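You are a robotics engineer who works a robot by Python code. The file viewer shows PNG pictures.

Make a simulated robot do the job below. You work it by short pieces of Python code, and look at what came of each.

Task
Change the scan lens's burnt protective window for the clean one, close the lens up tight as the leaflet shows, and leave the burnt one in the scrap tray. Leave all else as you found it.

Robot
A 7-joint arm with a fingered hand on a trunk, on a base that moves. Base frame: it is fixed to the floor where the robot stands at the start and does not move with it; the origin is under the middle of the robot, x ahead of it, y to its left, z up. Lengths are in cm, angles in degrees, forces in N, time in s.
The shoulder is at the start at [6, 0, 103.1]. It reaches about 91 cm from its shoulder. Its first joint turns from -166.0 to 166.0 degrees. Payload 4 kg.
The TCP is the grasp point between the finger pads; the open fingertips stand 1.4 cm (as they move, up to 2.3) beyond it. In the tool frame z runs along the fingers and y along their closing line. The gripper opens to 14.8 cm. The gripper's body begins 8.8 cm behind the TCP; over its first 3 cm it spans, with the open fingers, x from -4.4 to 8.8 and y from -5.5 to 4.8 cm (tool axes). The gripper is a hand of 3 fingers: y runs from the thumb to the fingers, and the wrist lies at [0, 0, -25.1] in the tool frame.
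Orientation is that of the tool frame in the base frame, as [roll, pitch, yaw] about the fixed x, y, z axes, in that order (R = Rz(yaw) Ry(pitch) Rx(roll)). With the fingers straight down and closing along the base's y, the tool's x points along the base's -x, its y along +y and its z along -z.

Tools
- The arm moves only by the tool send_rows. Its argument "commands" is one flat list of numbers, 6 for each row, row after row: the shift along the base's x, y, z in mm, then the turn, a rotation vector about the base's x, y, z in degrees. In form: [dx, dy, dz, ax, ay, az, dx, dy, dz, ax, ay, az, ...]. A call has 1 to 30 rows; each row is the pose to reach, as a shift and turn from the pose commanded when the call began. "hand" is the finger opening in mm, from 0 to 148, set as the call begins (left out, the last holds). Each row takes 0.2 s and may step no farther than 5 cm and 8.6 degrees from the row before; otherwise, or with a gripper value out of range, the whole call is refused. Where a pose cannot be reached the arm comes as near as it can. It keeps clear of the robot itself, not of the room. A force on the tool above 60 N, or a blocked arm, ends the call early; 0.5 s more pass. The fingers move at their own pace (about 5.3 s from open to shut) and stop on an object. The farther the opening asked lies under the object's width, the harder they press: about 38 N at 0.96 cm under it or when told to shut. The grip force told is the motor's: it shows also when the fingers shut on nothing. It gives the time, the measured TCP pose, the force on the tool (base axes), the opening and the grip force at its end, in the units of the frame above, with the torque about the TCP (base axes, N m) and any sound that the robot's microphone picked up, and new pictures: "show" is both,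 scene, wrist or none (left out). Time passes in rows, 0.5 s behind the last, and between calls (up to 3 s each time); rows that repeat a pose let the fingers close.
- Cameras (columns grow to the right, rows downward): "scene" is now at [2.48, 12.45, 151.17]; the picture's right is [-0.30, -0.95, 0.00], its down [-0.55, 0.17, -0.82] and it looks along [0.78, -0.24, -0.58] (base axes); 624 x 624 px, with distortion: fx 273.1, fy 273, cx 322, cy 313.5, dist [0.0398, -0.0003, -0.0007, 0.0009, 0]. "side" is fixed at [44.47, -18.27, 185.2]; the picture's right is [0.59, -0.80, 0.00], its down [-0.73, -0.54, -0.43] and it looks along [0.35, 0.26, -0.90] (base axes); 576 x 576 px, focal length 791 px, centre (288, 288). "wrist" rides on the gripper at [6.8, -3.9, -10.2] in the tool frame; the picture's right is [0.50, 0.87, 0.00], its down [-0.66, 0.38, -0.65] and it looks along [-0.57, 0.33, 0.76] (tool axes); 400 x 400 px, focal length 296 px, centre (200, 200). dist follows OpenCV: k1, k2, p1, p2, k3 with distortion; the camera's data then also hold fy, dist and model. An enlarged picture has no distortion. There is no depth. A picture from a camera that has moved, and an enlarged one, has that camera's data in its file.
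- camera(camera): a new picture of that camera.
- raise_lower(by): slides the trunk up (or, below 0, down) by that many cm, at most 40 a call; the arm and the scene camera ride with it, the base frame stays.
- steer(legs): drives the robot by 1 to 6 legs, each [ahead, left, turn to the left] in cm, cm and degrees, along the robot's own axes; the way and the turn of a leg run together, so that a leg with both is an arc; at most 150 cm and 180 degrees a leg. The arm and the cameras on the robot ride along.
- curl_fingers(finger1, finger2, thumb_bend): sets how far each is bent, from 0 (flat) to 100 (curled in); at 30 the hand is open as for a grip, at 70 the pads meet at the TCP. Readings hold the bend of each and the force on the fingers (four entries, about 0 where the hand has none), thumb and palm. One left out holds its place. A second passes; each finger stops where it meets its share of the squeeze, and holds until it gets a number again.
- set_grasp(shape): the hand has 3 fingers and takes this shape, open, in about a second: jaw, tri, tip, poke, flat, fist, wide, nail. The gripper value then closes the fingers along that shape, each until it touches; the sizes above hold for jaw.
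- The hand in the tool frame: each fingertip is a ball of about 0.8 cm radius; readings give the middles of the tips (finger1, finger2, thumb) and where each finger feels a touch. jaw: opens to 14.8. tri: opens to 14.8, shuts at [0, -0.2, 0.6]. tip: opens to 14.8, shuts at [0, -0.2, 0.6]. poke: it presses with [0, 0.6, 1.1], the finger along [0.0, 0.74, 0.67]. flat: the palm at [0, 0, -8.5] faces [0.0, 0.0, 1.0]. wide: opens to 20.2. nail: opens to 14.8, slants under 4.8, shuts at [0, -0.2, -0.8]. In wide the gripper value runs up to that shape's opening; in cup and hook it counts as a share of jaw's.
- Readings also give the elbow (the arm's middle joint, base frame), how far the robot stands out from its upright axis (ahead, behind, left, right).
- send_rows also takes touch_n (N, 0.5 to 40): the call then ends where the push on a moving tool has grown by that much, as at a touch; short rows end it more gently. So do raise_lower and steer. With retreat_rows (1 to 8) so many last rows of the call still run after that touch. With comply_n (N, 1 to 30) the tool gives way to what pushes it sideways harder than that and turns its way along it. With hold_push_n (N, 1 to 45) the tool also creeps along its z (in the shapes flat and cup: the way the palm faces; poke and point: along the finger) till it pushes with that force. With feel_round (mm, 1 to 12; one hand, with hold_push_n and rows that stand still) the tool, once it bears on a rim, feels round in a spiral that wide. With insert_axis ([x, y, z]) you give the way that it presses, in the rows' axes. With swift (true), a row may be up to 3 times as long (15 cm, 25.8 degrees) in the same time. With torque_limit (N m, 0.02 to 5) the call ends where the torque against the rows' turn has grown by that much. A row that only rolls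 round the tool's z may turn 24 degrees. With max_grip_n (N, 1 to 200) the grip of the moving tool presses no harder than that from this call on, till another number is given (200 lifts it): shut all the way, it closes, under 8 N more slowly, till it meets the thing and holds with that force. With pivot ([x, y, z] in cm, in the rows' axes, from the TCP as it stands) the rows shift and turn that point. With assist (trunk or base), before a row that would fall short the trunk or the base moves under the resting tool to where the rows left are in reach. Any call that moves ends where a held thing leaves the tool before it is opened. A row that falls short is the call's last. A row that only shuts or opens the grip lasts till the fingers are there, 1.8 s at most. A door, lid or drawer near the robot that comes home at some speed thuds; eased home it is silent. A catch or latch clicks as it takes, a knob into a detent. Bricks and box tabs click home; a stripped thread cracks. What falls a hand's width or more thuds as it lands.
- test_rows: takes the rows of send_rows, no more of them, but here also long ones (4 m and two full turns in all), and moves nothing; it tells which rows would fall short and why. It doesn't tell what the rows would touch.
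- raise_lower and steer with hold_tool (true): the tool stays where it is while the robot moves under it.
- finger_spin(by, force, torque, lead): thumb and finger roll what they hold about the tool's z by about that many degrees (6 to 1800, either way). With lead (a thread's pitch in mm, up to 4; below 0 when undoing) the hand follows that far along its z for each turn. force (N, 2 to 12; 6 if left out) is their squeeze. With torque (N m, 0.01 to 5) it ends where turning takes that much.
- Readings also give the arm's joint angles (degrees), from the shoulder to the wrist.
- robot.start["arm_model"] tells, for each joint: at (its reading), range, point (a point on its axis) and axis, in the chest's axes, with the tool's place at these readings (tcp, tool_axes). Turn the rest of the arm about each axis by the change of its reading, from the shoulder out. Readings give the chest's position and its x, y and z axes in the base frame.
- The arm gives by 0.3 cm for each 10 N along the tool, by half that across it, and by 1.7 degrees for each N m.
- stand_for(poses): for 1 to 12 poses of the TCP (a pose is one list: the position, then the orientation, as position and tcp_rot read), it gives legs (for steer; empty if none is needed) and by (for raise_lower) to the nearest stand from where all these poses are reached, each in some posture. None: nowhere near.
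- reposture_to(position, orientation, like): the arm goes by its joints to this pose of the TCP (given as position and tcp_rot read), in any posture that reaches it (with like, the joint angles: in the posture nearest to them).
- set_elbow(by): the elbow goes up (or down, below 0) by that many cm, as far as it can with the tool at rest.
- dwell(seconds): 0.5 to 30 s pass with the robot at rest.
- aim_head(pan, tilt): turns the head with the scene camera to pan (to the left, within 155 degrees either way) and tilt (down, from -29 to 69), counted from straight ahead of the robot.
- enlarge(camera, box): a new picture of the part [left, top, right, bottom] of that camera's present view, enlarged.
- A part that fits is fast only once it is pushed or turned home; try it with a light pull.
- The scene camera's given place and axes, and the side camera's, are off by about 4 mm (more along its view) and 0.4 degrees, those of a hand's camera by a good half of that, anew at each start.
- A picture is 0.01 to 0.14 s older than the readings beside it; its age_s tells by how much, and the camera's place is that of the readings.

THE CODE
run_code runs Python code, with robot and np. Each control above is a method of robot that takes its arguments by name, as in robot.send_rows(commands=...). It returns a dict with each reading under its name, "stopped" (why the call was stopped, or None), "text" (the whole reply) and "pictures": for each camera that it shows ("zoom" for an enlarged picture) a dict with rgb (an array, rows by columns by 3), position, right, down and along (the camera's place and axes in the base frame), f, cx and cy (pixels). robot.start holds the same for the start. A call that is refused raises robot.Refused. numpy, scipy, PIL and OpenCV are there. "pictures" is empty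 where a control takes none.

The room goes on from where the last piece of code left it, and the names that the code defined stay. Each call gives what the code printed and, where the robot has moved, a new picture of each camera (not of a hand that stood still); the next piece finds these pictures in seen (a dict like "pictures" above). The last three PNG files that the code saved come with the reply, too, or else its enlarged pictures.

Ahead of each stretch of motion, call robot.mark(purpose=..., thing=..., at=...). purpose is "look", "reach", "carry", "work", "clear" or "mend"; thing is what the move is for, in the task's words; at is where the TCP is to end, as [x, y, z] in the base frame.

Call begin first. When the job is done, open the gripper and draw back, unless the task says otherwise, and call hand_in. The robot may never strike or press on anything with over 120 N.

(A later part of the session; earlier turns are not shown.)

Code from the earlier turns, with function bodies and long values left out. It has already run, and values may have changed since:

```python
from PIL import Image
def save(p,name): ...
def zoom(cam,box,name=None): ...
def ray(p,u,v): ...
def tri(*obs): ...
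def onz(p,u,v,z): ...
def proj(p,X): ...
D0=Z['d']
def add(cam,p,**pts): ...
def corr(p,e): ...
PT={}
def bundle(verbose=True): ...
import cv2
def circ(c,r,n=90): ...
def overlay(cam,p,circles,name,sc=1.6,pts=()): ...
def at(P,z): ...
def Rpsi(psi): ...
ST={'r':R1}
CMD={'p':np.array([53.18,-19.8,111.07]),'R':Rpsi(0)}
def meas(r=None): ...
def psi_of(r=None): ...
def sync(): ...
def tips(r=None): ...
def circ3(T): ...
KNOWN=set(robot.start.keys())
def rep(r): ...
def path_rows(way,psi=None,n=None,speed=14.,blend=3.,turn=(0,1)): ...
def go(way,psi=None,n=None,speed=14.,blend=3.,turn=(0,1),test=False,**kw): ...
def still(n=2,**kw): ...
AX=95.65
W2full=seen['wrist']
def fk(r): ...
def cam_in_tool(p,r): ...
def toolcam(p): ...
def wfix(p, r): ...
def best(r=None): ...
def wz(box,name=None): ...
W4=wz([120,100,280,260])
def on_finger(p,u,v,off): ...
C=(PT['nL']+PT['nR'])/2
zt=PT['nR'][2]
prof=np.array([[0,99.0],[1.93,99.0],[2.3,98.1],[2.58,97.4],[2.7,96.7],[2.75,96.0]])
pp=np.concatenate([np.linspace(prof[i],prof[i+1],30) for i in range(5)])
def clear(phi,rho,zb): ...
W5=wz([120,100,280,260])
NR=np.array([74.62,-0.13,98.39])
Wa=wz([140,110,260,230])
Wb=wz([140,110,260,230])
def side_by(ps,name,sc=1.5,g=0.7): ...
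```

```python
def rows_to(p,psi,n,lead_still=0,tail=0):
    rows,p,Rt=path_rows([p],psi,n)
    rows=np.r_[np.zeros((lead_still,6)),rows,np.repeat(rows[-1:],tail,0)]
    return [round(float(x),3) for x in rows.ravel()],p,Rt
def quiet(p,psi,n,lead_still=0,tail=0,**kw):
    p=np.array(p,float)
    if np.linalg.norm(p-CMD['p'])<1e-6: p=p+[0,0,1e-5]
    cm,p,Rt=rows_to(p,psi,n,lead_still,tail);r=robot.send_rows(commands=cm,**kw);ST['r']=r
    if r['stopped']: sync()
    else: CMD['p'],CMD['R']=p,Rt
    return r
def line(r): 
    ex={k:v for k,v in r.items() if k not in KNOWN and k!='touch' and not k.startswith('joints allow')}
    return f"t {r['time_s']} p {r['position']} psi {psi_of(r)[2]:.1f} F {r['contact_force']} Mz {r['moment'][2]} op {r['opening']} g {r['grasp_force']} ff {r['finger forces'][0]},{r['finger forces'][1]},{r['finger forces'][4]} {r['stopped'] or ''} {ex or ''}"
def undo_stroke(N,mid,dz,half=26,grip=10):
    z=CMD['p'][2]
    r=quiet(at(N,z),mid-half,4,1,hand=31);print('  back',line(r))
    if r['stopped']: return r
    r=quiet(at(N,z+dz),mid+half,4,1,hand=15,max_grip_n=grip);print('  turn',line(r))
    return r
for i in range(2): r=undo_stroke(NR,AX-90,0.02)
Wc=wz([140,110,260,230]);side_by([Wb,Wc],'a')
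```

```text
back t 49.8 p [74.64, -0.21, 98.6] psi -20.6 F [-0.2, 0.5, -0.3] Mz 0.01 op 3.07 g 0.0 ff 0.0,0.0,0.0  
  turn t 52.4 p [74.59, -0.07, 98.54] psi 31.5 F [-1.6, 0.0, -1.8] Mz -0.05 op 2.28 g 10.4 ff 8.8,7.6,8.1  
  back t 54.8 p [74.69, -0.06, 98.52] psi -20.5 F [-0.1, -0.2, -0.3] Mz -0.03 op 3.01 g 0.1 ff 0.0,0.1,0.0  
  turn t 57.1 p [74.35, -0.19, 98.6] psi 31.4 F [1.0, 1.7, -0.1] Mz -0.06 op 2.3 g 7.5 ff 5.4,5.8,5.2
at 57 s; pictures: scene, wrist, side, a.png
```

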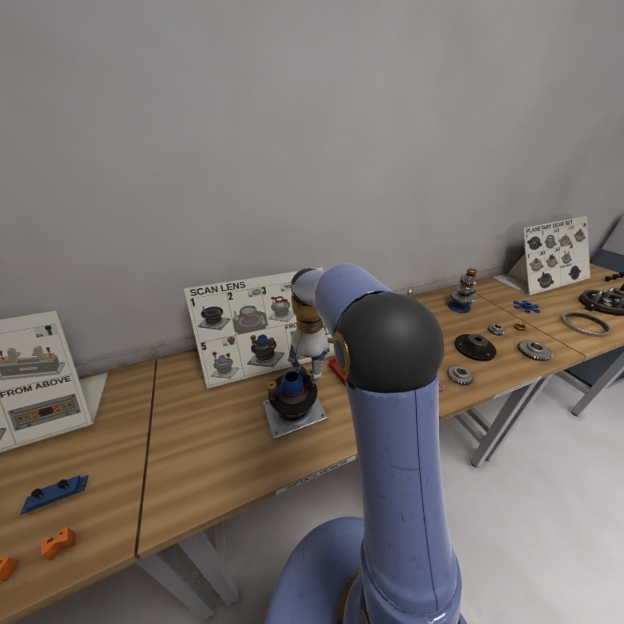

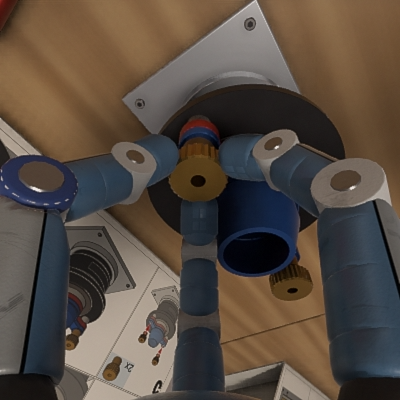

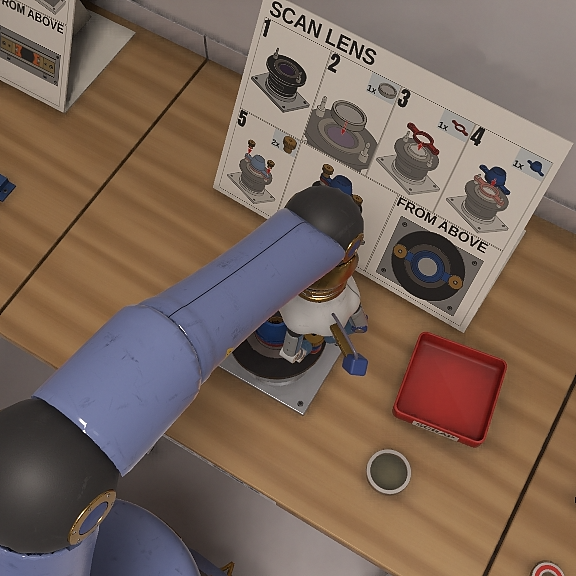

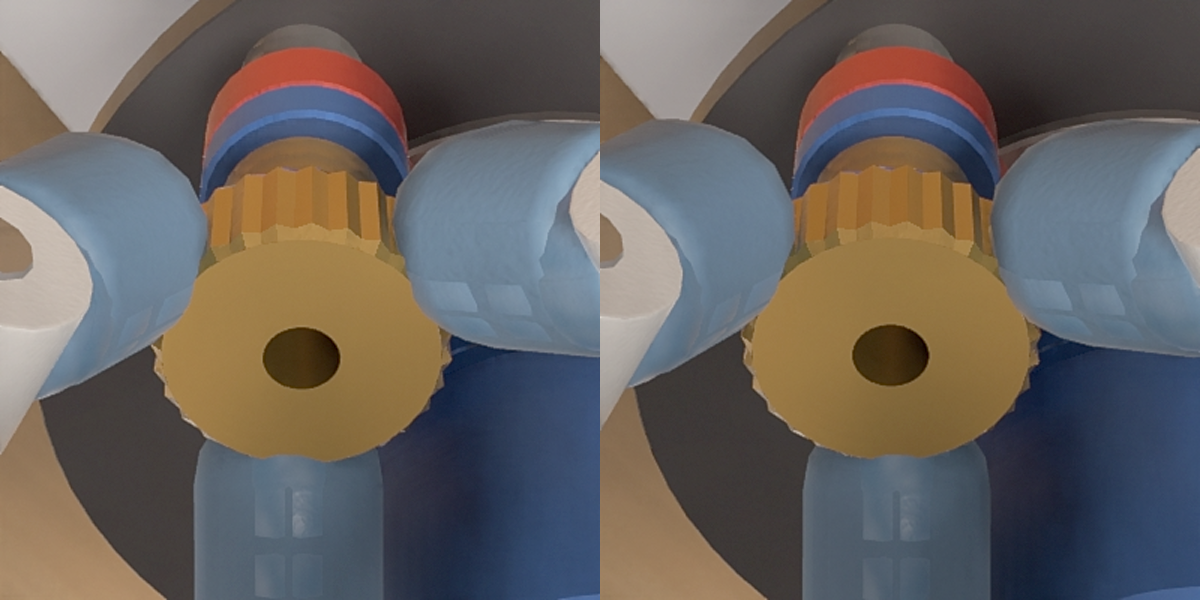

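```python
z=CMD['p'][2];mid=AX-90
r=quiet(at(NR,z),mid-20,4,1,hand=31);print(line(r))
r=robot.send_rows(commands=[0]*6,hand=12,max_grip_n=15);ST['r']=r;print(line(r))
Wd=wz([160,115,240,195])
r=quiet(at(NR,z+0.015),mid+25,4);print(line(r))
We=wz([160,115,240,195]);side_by([Wd,We],'a')
```

```text
t 59.2 p [74.64, -0.19, 98.81] psi -14.6 F [-0.3, -0.7, -0.3] Mz 0.02 op 3.02 g 0.0 ff 0.1,0.1,0.1  
t 60.5 p [74.59, -0.17, 98.78] psi -14.6 F [0.0, 0.4, -0.2] Mz 0.0 op 2.21 g 12.2 ff 9.4,9.6,8.9  {'mean force': [-0.16, 0.3, 0.12]}
t 61.8 p [74.65, -0.22, 98.76] psi 30.8 F [-3.6, -1.1, -0.4] Mz 0.01 op 2.19 g 15.0 ff 15.0,12.8,12.4
at 62 s; pictures: scene, wrist, side, a.png
```

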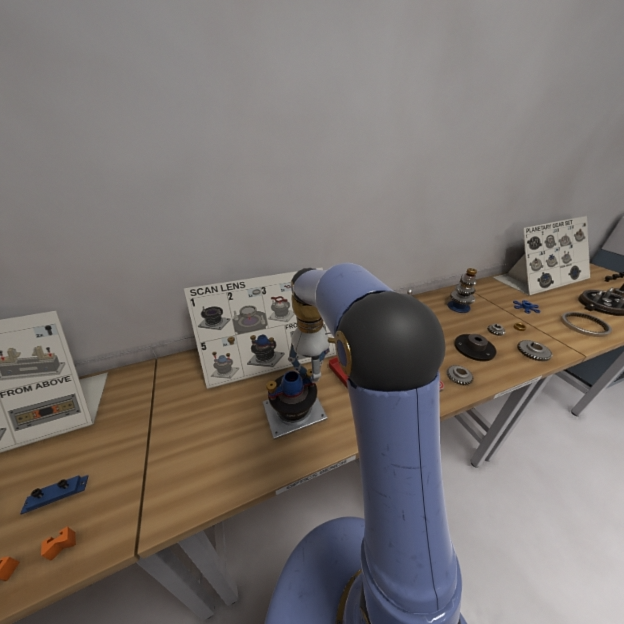

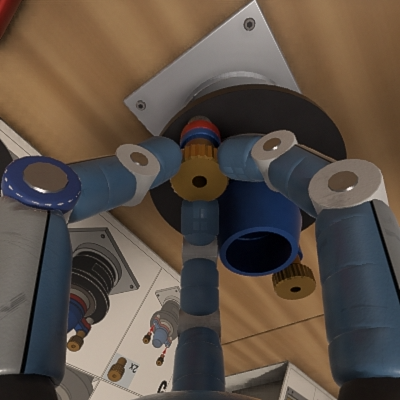

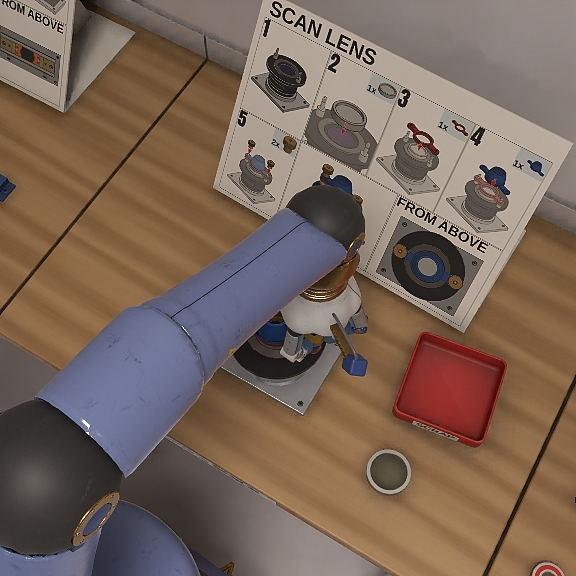

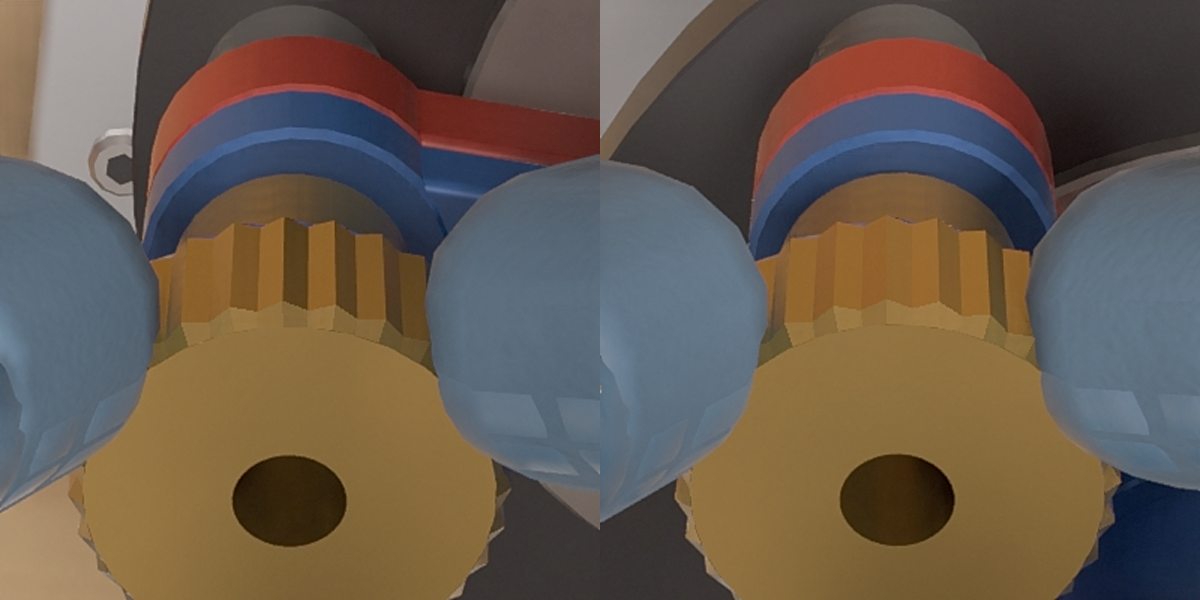

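```python
SCa=zoom('scene',[290,355,330,395]);Wa=wz([140,100,260,220])
for i in range(7):
    r=undo_stroke(NR,mid,0.015,grip=14)
    if r['stopped']: break
SCb=zoom('scene',[290,355,330,395]);Wb=wz([140,100,260,220])
side_by([Wa,Wb],'a');side_by([SCa,SCb],'b');print(CMD['p'])
```

```text
back t 64.0 p [74.58, -0.04, 98.62] psi -20.6 F [0.8, -0.2, -0.5] Mz 0.0 op 3.09 g 0.1 ff 0.1,0.0,0.0  
  turn t 66.5 p [74.55, -0.06, 98.61] psi 31.4 F [-1.3, 0.0, -1.7] Mz -0.01 op 2.33 g 13.4 ff 12.1,11.6,11.9  
  back t 69.0 p [74.78, -0.01, 98.61] psi -20.6 F [-0.1, 0.1, 0.8] Mz -0.01 op 3.02 g 0.1 ff 0.0,0.1,0.0  
  turn t 71.1 p [74.67, -0.07, 98.59] psi 31.8 F [-2.1, 2.2, -0.5] Mz -0.04 op 2.27 g 14.3 ff 12.5,12.1,11.1  
  back t 73.3 p [74.41, -0.17, 98.79] psi -20.5 F [0.3, 0.0, -0.7] Mz 0.02 op 3.11 g 0.2 ff 0.1,0.0,0.1  
  turn t 75.3 p [74.49, -0.07, 98.64] psi 31.5 F [-0.5, -0.8, -0.8] Mz -0.05 op 2.2 g 13.5 ff 12.5,12.3,12.7  
  back t 77.3 p [74.53, -0.16, 98.61] psi -20.8 F [-0.2, -0.8, 0.0] Mz -0.01 op 3.11 g 0.0 ff 0.0,0.1,0.0  
  turn t 79.4 p [74.63, -0.17, 98.64] psi 31.5 F [-0.7, -0.7, 0.3] Mz -0.03 op 2.3 g 14.5 ff 12.2,11.3,11.5  
  back t 81.4 p [74.55, -0.21, 98.68] psi -20.6 F [0.2, 0.3, -0.5] Mz 0.01 op 3.14 g 0.2 ff 0.0,0.1,0.0  
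  turn t 83.6 p [74.56, -0.26, 98.58] psi 31.8 F [-1.7, -1.6, -0.1] Mz -0.04 op 2.29 g 14.4 ff 12.2,10.8,12.0  
  back t 85.7 p [74.52, -0.12, 98.72] psi -20.7 F [0.4, -0.2, 0.1] Mz 0.03 op 3.03 g 0.0 ff 0.1,0.1,0.1  
  turn t 87.8 p [74.55, -0.19, 98.57] psi 31.6 F [-2.4, 0.1, -0.3] Mz -0.03 op 2.22 g 10.4 ff 9.4,9.3,9.1  
  back t 89.8 p [74.65, -0.18, 98.86] psi -20.6 F [-0.2, -0.2, -0.4] Mz -0.01 op 3.12 g 0.1 ff 0.1,0.1,0.0  
  turn t 92.5 p [74.66, -0.18, 98.64] psi 31.6 F [-1.2, -0.3, -2.1] Mz -0.02 op 2.23 g 14.0 ff 12.8,11.6,11.5  
[74.62 -0.13 98.65]
at 92 s; pictures: scene, wrist, side, a.png, b.png
```

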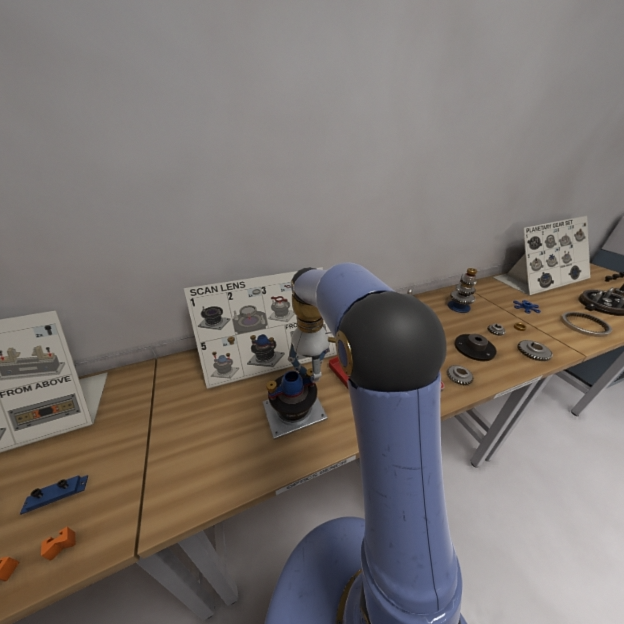

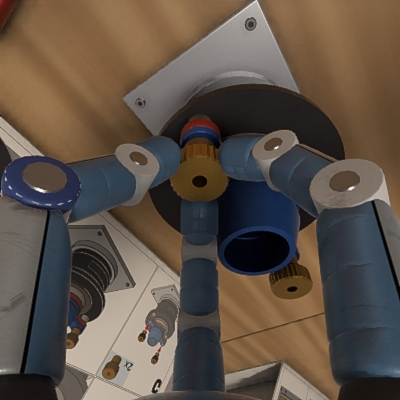

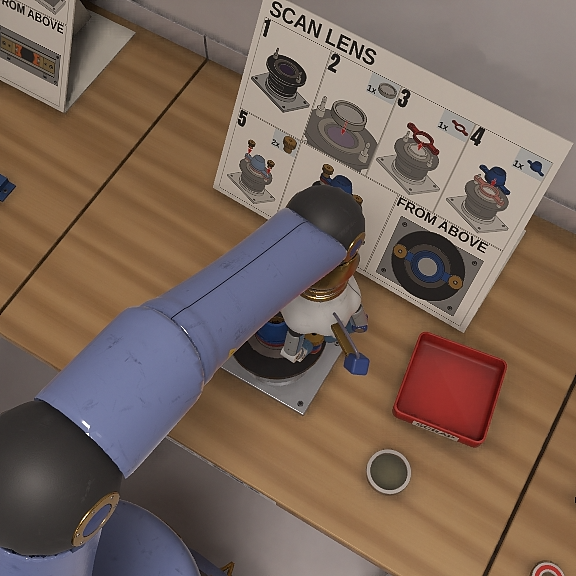

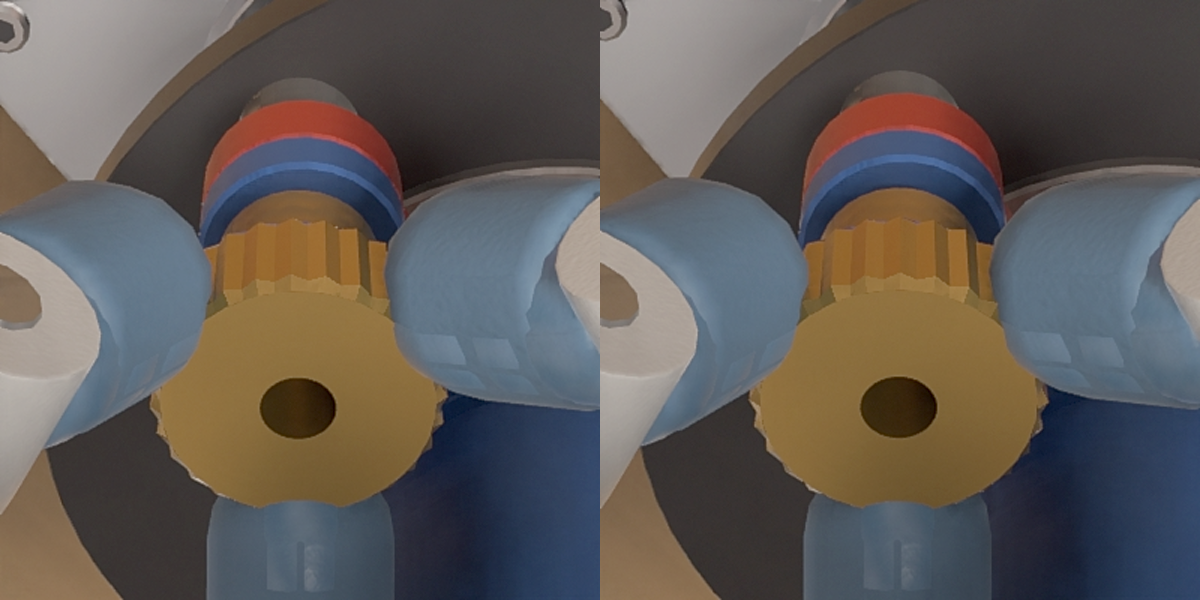

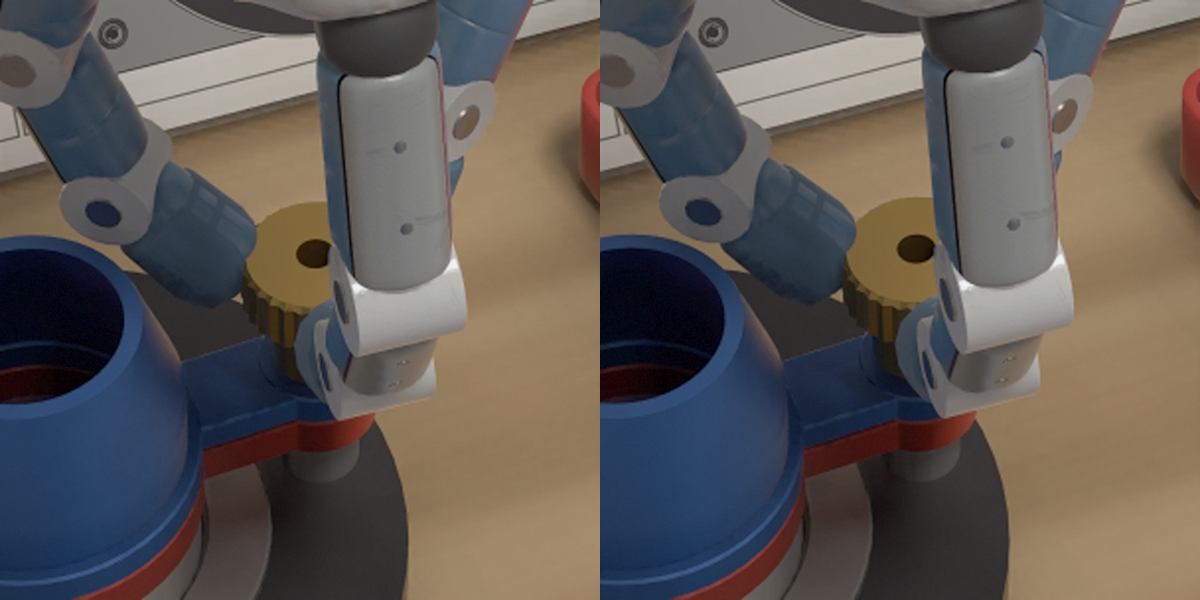

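```python
zoom('side',[305,85,385,165],'a');zoom('side',[225,130,285,190],'b');zoom('side',[462,155,522,215],'c')
```

```text
at 92 s; pictures: a.png, b.png, c.png
```

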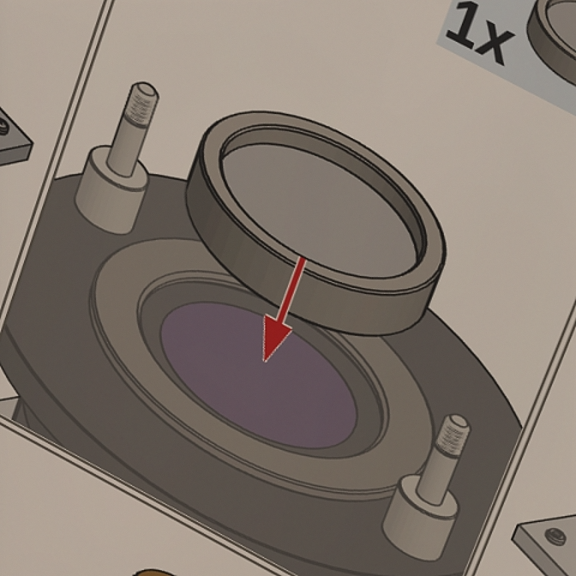

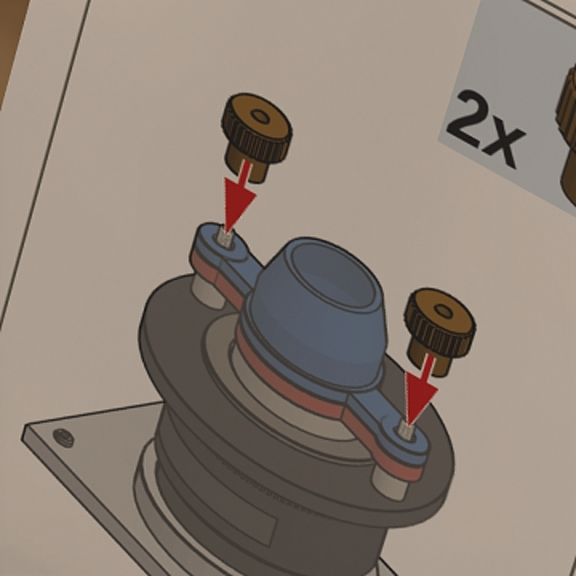

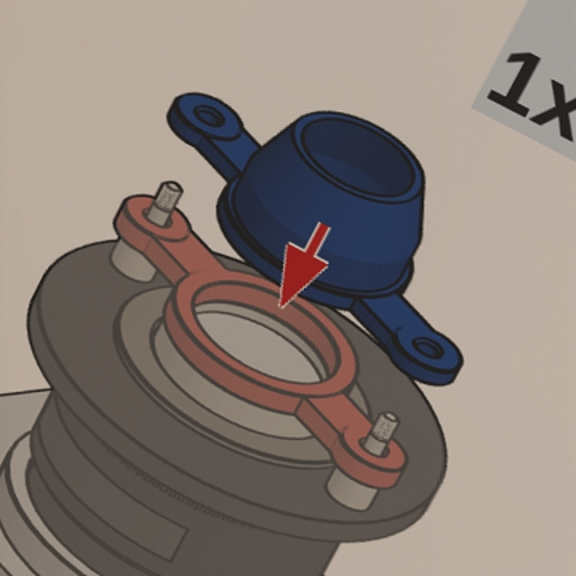

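```python
NZ={'z':98.66,'n':0}
def undo_pull(N,mid,half=27,grip=14,pull=0.15):
    z=NZ['z']
    r=quiet(at(N,z),mid-half,4,1,hand=31)
    if r['stopped'] or np.linalg.norm(r['contact_force'])>2.5: print('  back',line(r))
    if r['stopped']: return r
    z+=2*half/3600*0.97;NZ['z']=z;NZ['n']+=1
    r=quiet(at(N,z+pull),mid+half,4,1,hand=14,max_grip_n=grip);print(NZ['n'],round(z,2),line(r))
    return r
for i in range(4):
    r=undo_pull(NR,mid)
    if r['stopped'] or r['contact_force'][2]>-1.2: break
Wb=wz([140,100,260,220]);side_by([Wa,Wb],'a')
```

```text
1 98.67 t 96.5 p [74.51, -0.28, 98.75] psi 32.5 F [-0.3, -0.9, -0.6] Mz 0.01 op 2.22 g 13.8 ff 10.9,11.6,11.6
at 96 s; pictures: scene, wrist, side, a.png
```

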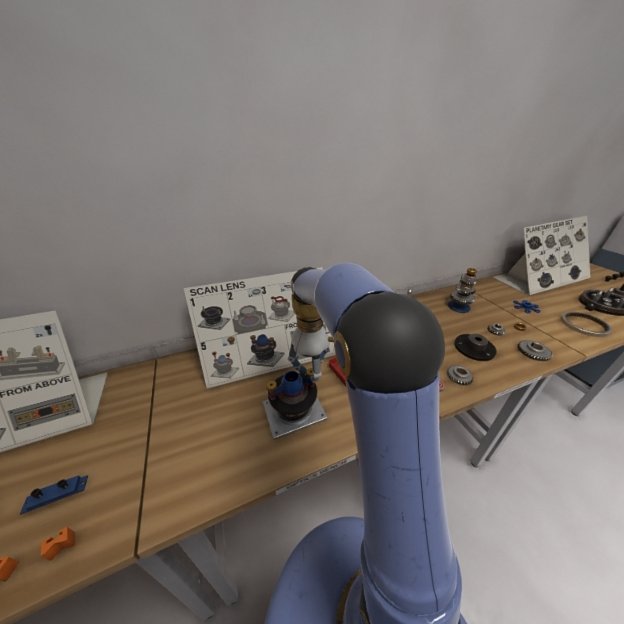

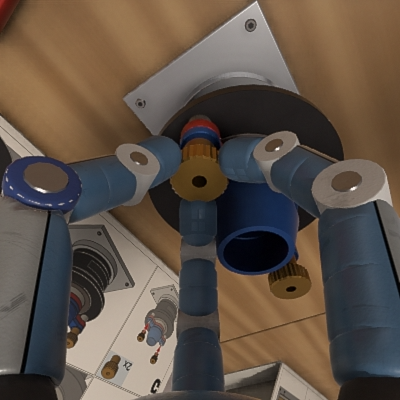

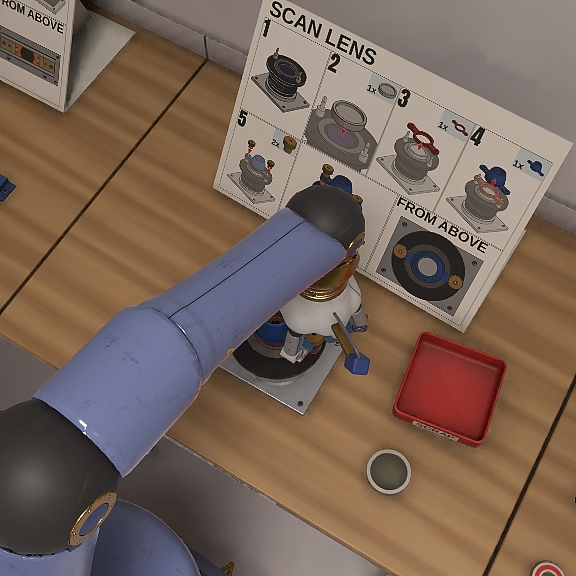

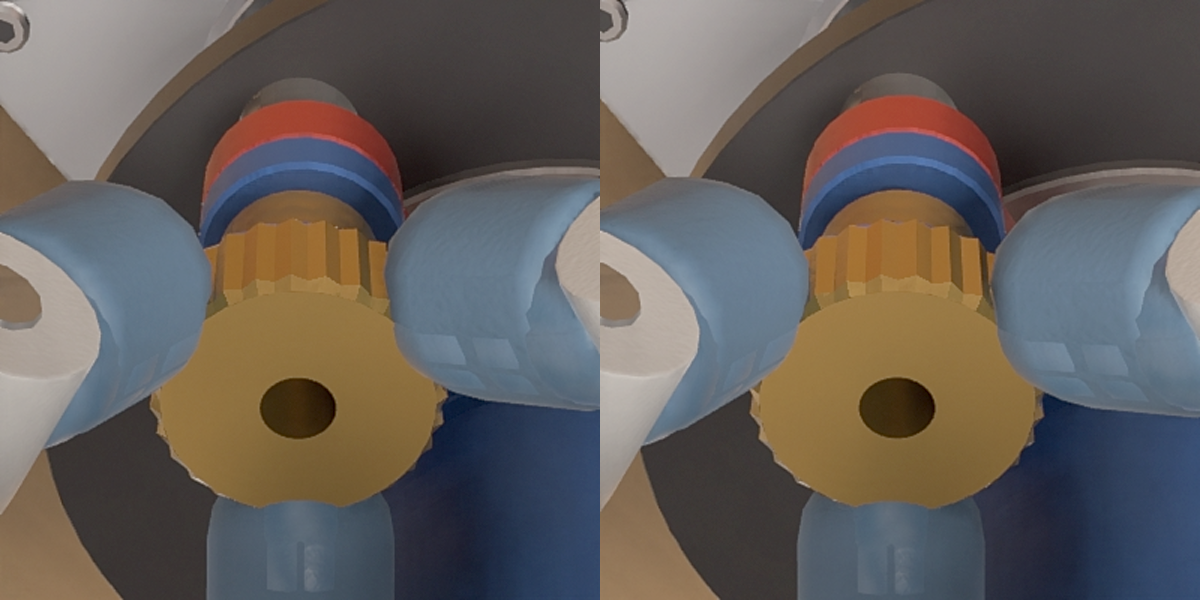

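```python
def undo_pull(N,mid,half=27,grip=14,pull=0.0):
    z=NZ['z']
    r=quiet(at(N,z),mid-half,4,1,hand=31)
    if r['stopped'] or np.linalg.norm(r['contact_force'])>2.5: print('  back',line(r))
    if r['stopped']: return r
    z+=2*half/3600*0.97;NZ['z']=z;NZ['n']+=1
    cm,p,Rt=rows_to(at(N,z),mid+half,4,1)
    if pull:
        last=cm[-6:];last[2]+=pull*10;cm=cm+last;p=p+[0,0,pull]
    r=robot.send_rows(commands=cm,hand=14,max_grip_n=grip);ST['r']=r
    if r['stopped']: sync()
    else: CMD['p'],CMD['R']=p,Rt
    print(NZ['n'],round(z,2),line(r))
    return r
for i in range(7):
    r=undo_pull(NR,mid,pull=0.3 if i==6 else 0)
    if r['stopped']: break
Wb=wz([140,100,260,220]);side_by([Wa,Wb],'a');SCb=zoom('scene',[290,355,330,395]);side_by([SCa,SCb],'b')
```

```text
2 98.69 t 100.6 p [74.64, -0.09, 98.85] psi 32.7 F [-1.1, -2.2, 0.2] Mz -0.01 op 2.2 g 14.2 ff 12.3,11.7,13.3  
3 98.7 t 105.0 p [74.61, -0.04, 98.75] psi 32.5 F [-1.9, 0.3, -0.3] Mz -0.02 op 2.21 g 14.1 ff 12.5,11.8,12.3  
4 98.72 t 109.7 p [74.57, -0.03, 98.71] psi 32.6 F [-0.8, -3.0, 0.8] Mz 0.0 op 2.3 g 14.2 ff 13.1,11.1,13.9  
5 98.73 t 113.9 p [74.51, -0.08, 98.78] psi 32.7 F [-1.3, -0.6, 0.0] Mz -0.05 op 2.48 g 14.1 ff 10.6,10.2,10.3  
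6 98.75 t 117.8 p [74.58, -0.13, 98.77] psi 32.5 F [-1.9, -0.3, 0.1] Mz -0.02 op 2.35 g 9.9 ff 10.4,9.9,10.1  
7 98.76 t 122.0 p [74.72, -0.15, 98.72] psi 32.5 F [-1.1, -1.1, -0.3] Mz 0.02 op 2.19 g 9.7 ff 10.7,9.2,9.2  
8 98.78 t 126.4 p [74.57, -0.07, 98.83] psi 32.5 F [-2.7, 1.3, -5.3] Mz -0.01 op 2.39 g 14.0 ff 12.9,10.9,10.3
at 126 s; pictures: scene, wrist, side, a.png, b.png
```

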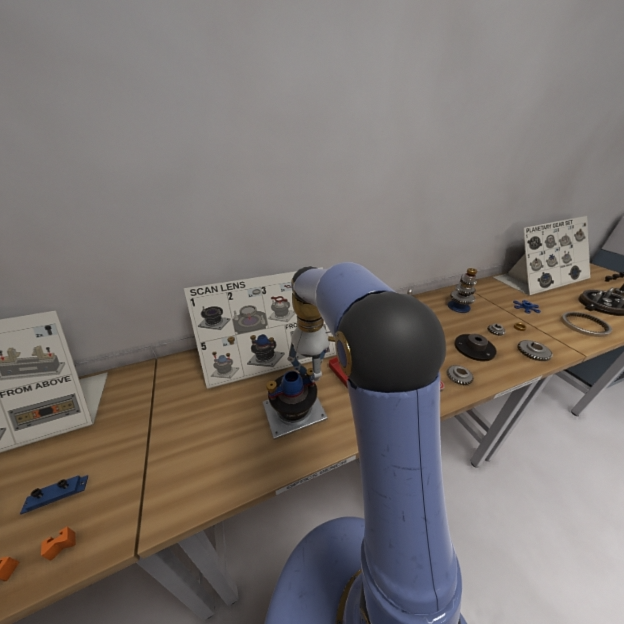

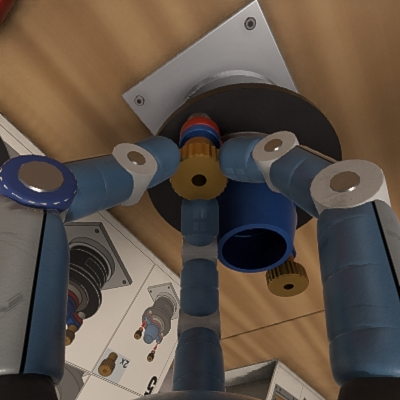

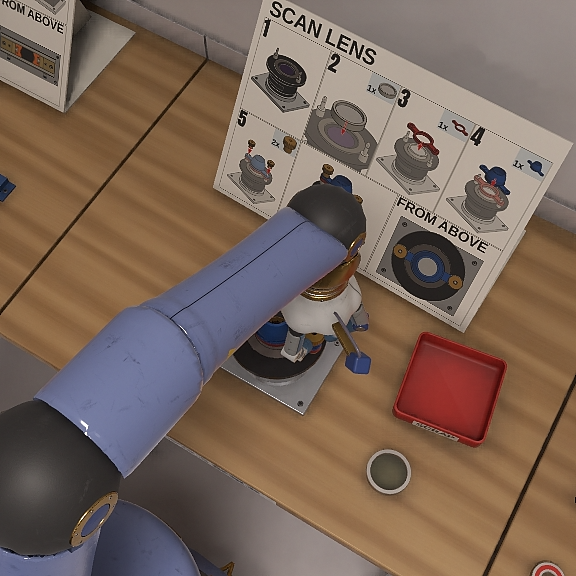

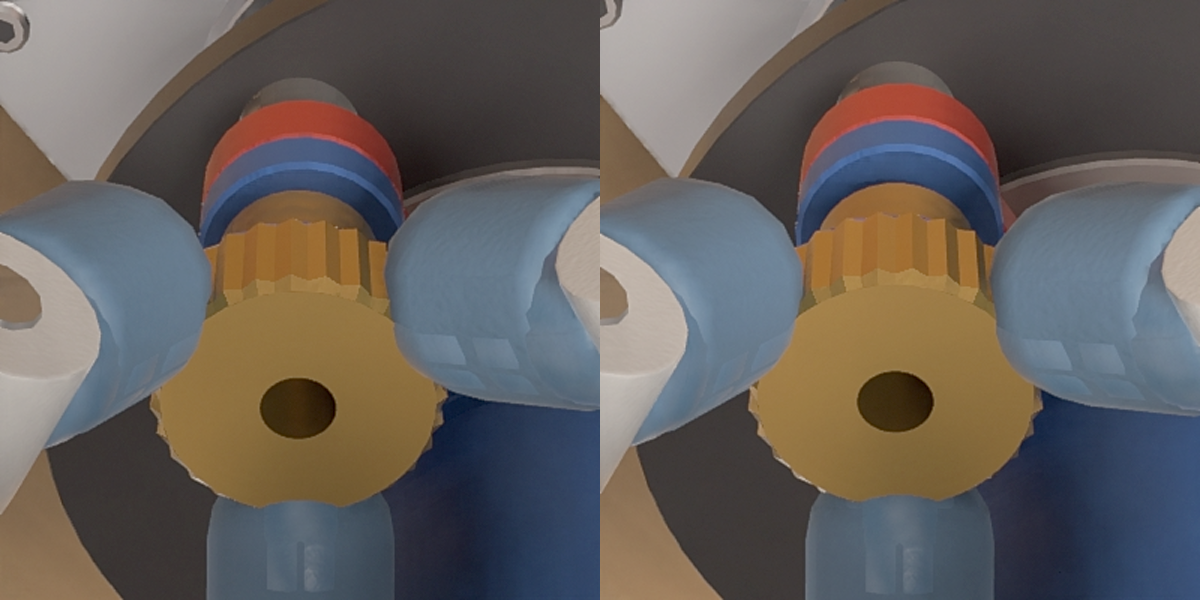

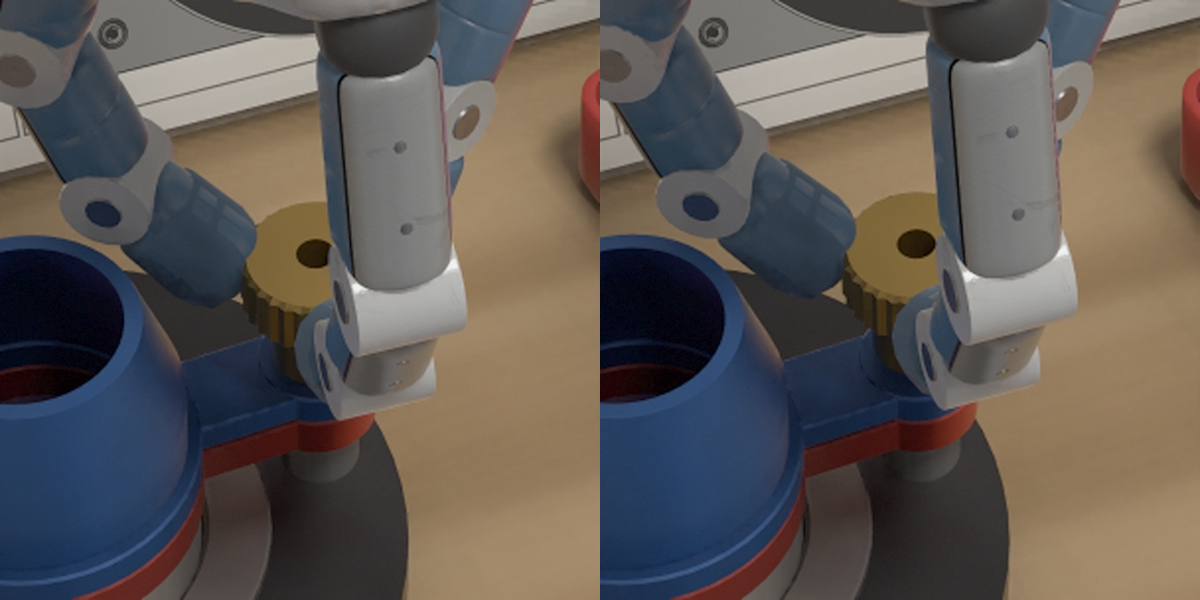

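```python
for i in range(16):
    pl=0.3 if i%2==1 else 0
    r=undo_pull(NR,mid,half=28,pull=pl)
    if r['stopped'] or (pl and r['contact_force'][2]>-2.0) or not 2.0<r['opening']<2.7: break
Wb=wz([140,100,260,220]);side_by([Wa,Wb],'a');SCb=zoom('scene',[290,355,330,395]);side_by([SCa,SCb],'b')
```

```text
9 98.79 t 131.2 p [74.64, -0.12, 98.71] psi 33.5 F [-0.4, -0.8, -0.4] Mz -0.01 op 2.08 g 10.1 ff 9.5,9.1,10.9  
10 98.81 t 135.7 p [74.72, -0.12, 98.78] psi 33.9 F [2.9, -0.7, -7.0] Mz -0.02 op 2.15 g 13.9 ff 11.4,11.0,12.0  
11 98.82 t 140.9 p [74.56, -0.24, 98.69] psi 33.9 F [-1.1, -1.0, -0.3] Mz 0.01 op 2.26 g 9.8 ff 10.2,10.0,9.8  
12 98.84 t 145.2 p [74.66, -0.3, 98.85] psi 33.4 F [-1.1, 1.0, -7.6] Mz -0.03 op 2.11 g 13.9 ff 12.1,12.3,11.6  
13 98.85 t 149.9 p [74.67, -0.12, 98.98] psi 33.7 F [-0.2, -0.3, 0.4] Mz -0.03 op 2.24 g 14.0 ff 11.9,10.4,12.3  
14 98.87 t 154.3 p [74.63, -0.23, 99.28] psi 33.6 F [0.6, 0.3, -1.0] Mz 0.02 op 2.13 g 13.9 ff 13.4,12.2,12.6
at 154 s; pictures: scene, wrist, side, a.png, b.png
```

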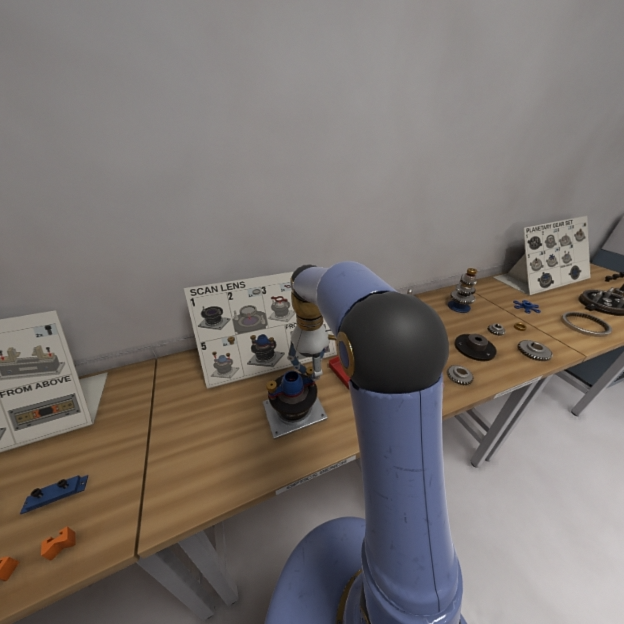

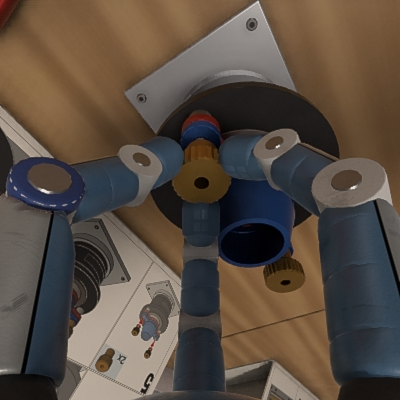

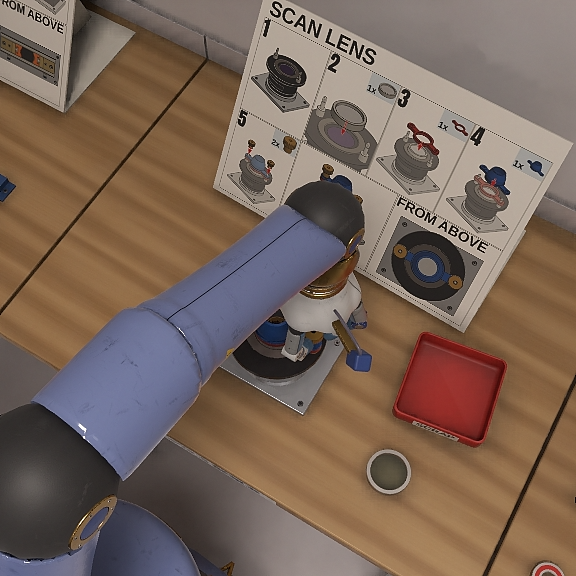

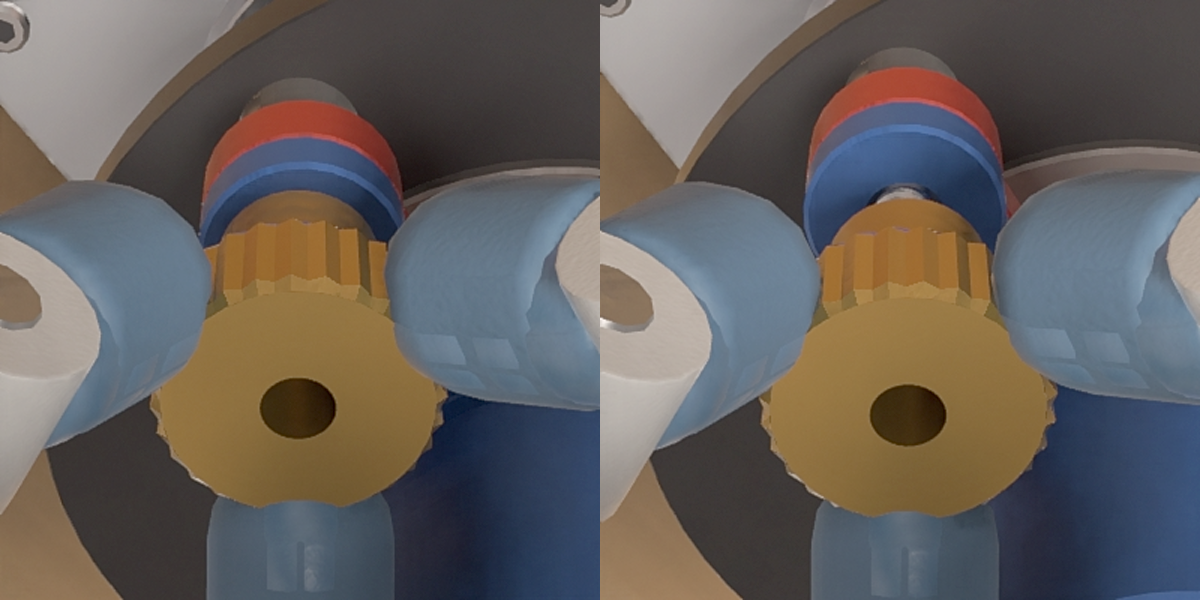

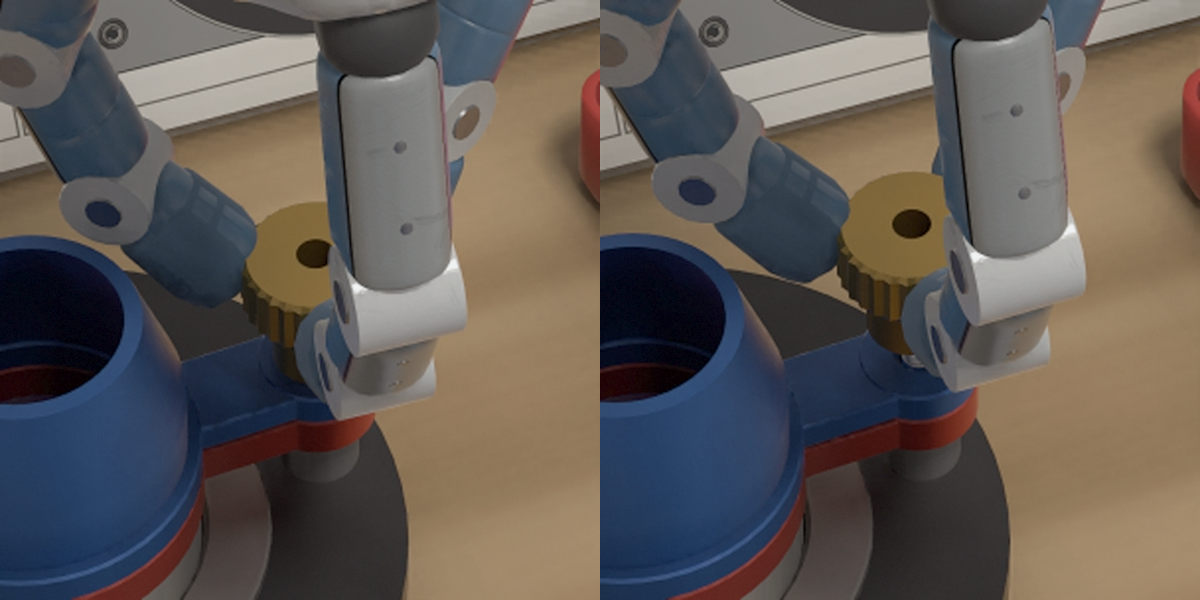

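```python
PK={'nR':np.array([64.,18.5]),'nL':np.array([64.,25.]),'blue':np.array([72.5,26.]),'red':np.array([79.5,26.7])}
robot.mark(purpose='carry',thing='right knurled nut, to the bench',at=list(at(PK['nR'],87.5)))
way=[at(NR,104.5),[68,8,104.5],at(PK['nR'],99),at(PK['nR'],88.4)]
go(way,psi=-25,blend=3,turn=(0.15,0.9),test=True)
go(way,psi=-25,blend=3,turn=(0.15,0.9))
Wb=wz([140,100,260,220]);SCb=zoom('scene',[205,400,285,480]);side_by([Wb,SCb],'a')
```

```text
every row is in reach
fingertips at the last pose, as now bent (base frame): [[62.9, 20.0, 87.9], [65.9, 18.7, 87.9], [63.3, 17.0, 87.8]]
t 158.4 pos [63.98, 18.45, 88.35] rot [ -0.3  -0.1 -25.1] F [-0.1, -0.5, -0.5] M [0.03, -0.04, -0.01] open 2.13 grip 14.1 stopped None
   ff [12.6, 11.3, 0.0, 0.0, 12.4, 0.0] tips [[1.62, 0.86, 0.54], [-1.56, 1.0, 0.52], [-0.01, -1.73, 0.66]] centre [64.02 18.51 87.78] 1.81 q [-24.0, 16.2, 6.3, 120.4, -3.2, 43.6, -32.5]
    {'touch': [[1.12, 0.58, 0.47], [-1.2, 0.72, 0.5], [0.03, -1.09, 0.48]], "joints allow a turn about the tool's z of": [260.0, -190.0]}
at 158 s; pictures: scene, wrist, side, a.png
```

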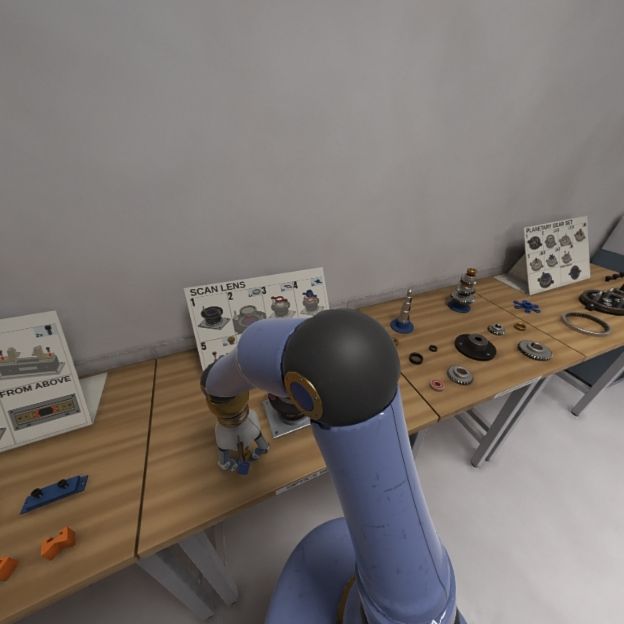

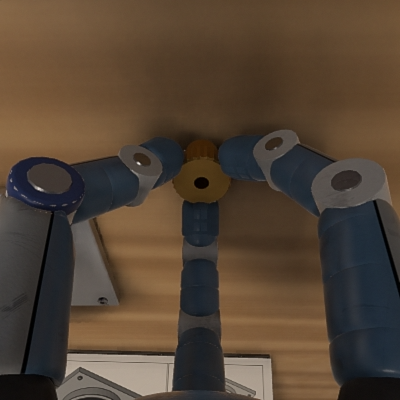

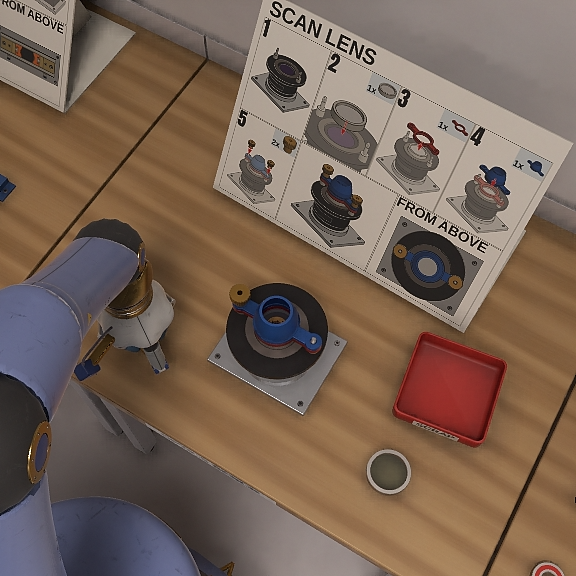

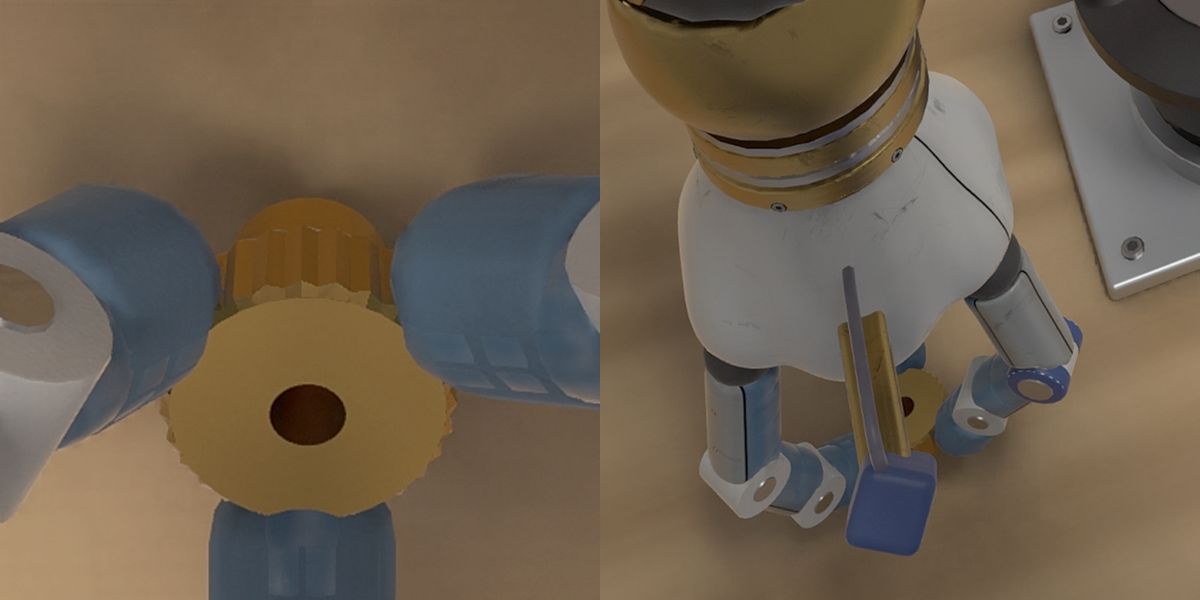

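```python
STUDR_side=zoom('side',[290,315,340,365],'b')
def tipmean(n=5):
    # mean fingertip place at the commanded pose, to keep track of that pose over a stopped call
    out=[]
    for k in range(n):
        d=k/n
        t=robot.test_rows(commands=[d,d,d,0,0,0])['fingertips at the last pose, as now bent (base frame)']
        out.append(np.mean(t,0)-d/10)
    return np.mean(out,0)
print(tipmean(),CMD['p'])
r=go([at(PK['nR'],87.1)],n=8,touch_n=2)
print(tipmean(),CMD['p'])
Wb=wz([140,100,260,220]);SCb=zoom('scene',[205,400,285,480]);side_by([Wb,SCb],'a')
```

```text
[64.03 18.56 87.91] [64.  18.5 88.4]
t 160.3 pos [64.03, 18.54, 87.54] rot [ -0.5  -0.2 -25.3] F [-0.2, -1.2, 0.3] M [0.01, 0.01, 0.02] open 2.14 grip 11.0 stopped stopped in row 7: the force on the tool changed by as much as was asked; the commanded pose now lies on the row's line, as far along as the tool got
   ff [9.4, 9.5, 0.1, 0.1, 10.0, 0.0] tips [[1.62, 0.86, 0.54], [-1.61, 0.88, 0.51], [-0.01, -1.73, 0.66]] centre [64.06 18.6  86.97] 1.8 q [-24.0, 17.3, 6.2, 120.6, -3.4, 42.3, -32.3]
    {'touch': [[1.1, 0.67, 0.49], [-1.2, 0.66, 0.54], [0.0, -1.22, 0.62]], "joints allow a turn about the tool's z of": [260.0, -190.0], 'stopped in row 7': "the force on the tool changed by as much as was asked; the commanded pose now lies on the row's line, as far along as the tool got"}
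[64.02 18.53 87.04] [64.03 18.54 87.54]
at 160 s; pictures: scene, wrist, side, b.png, a.png
```

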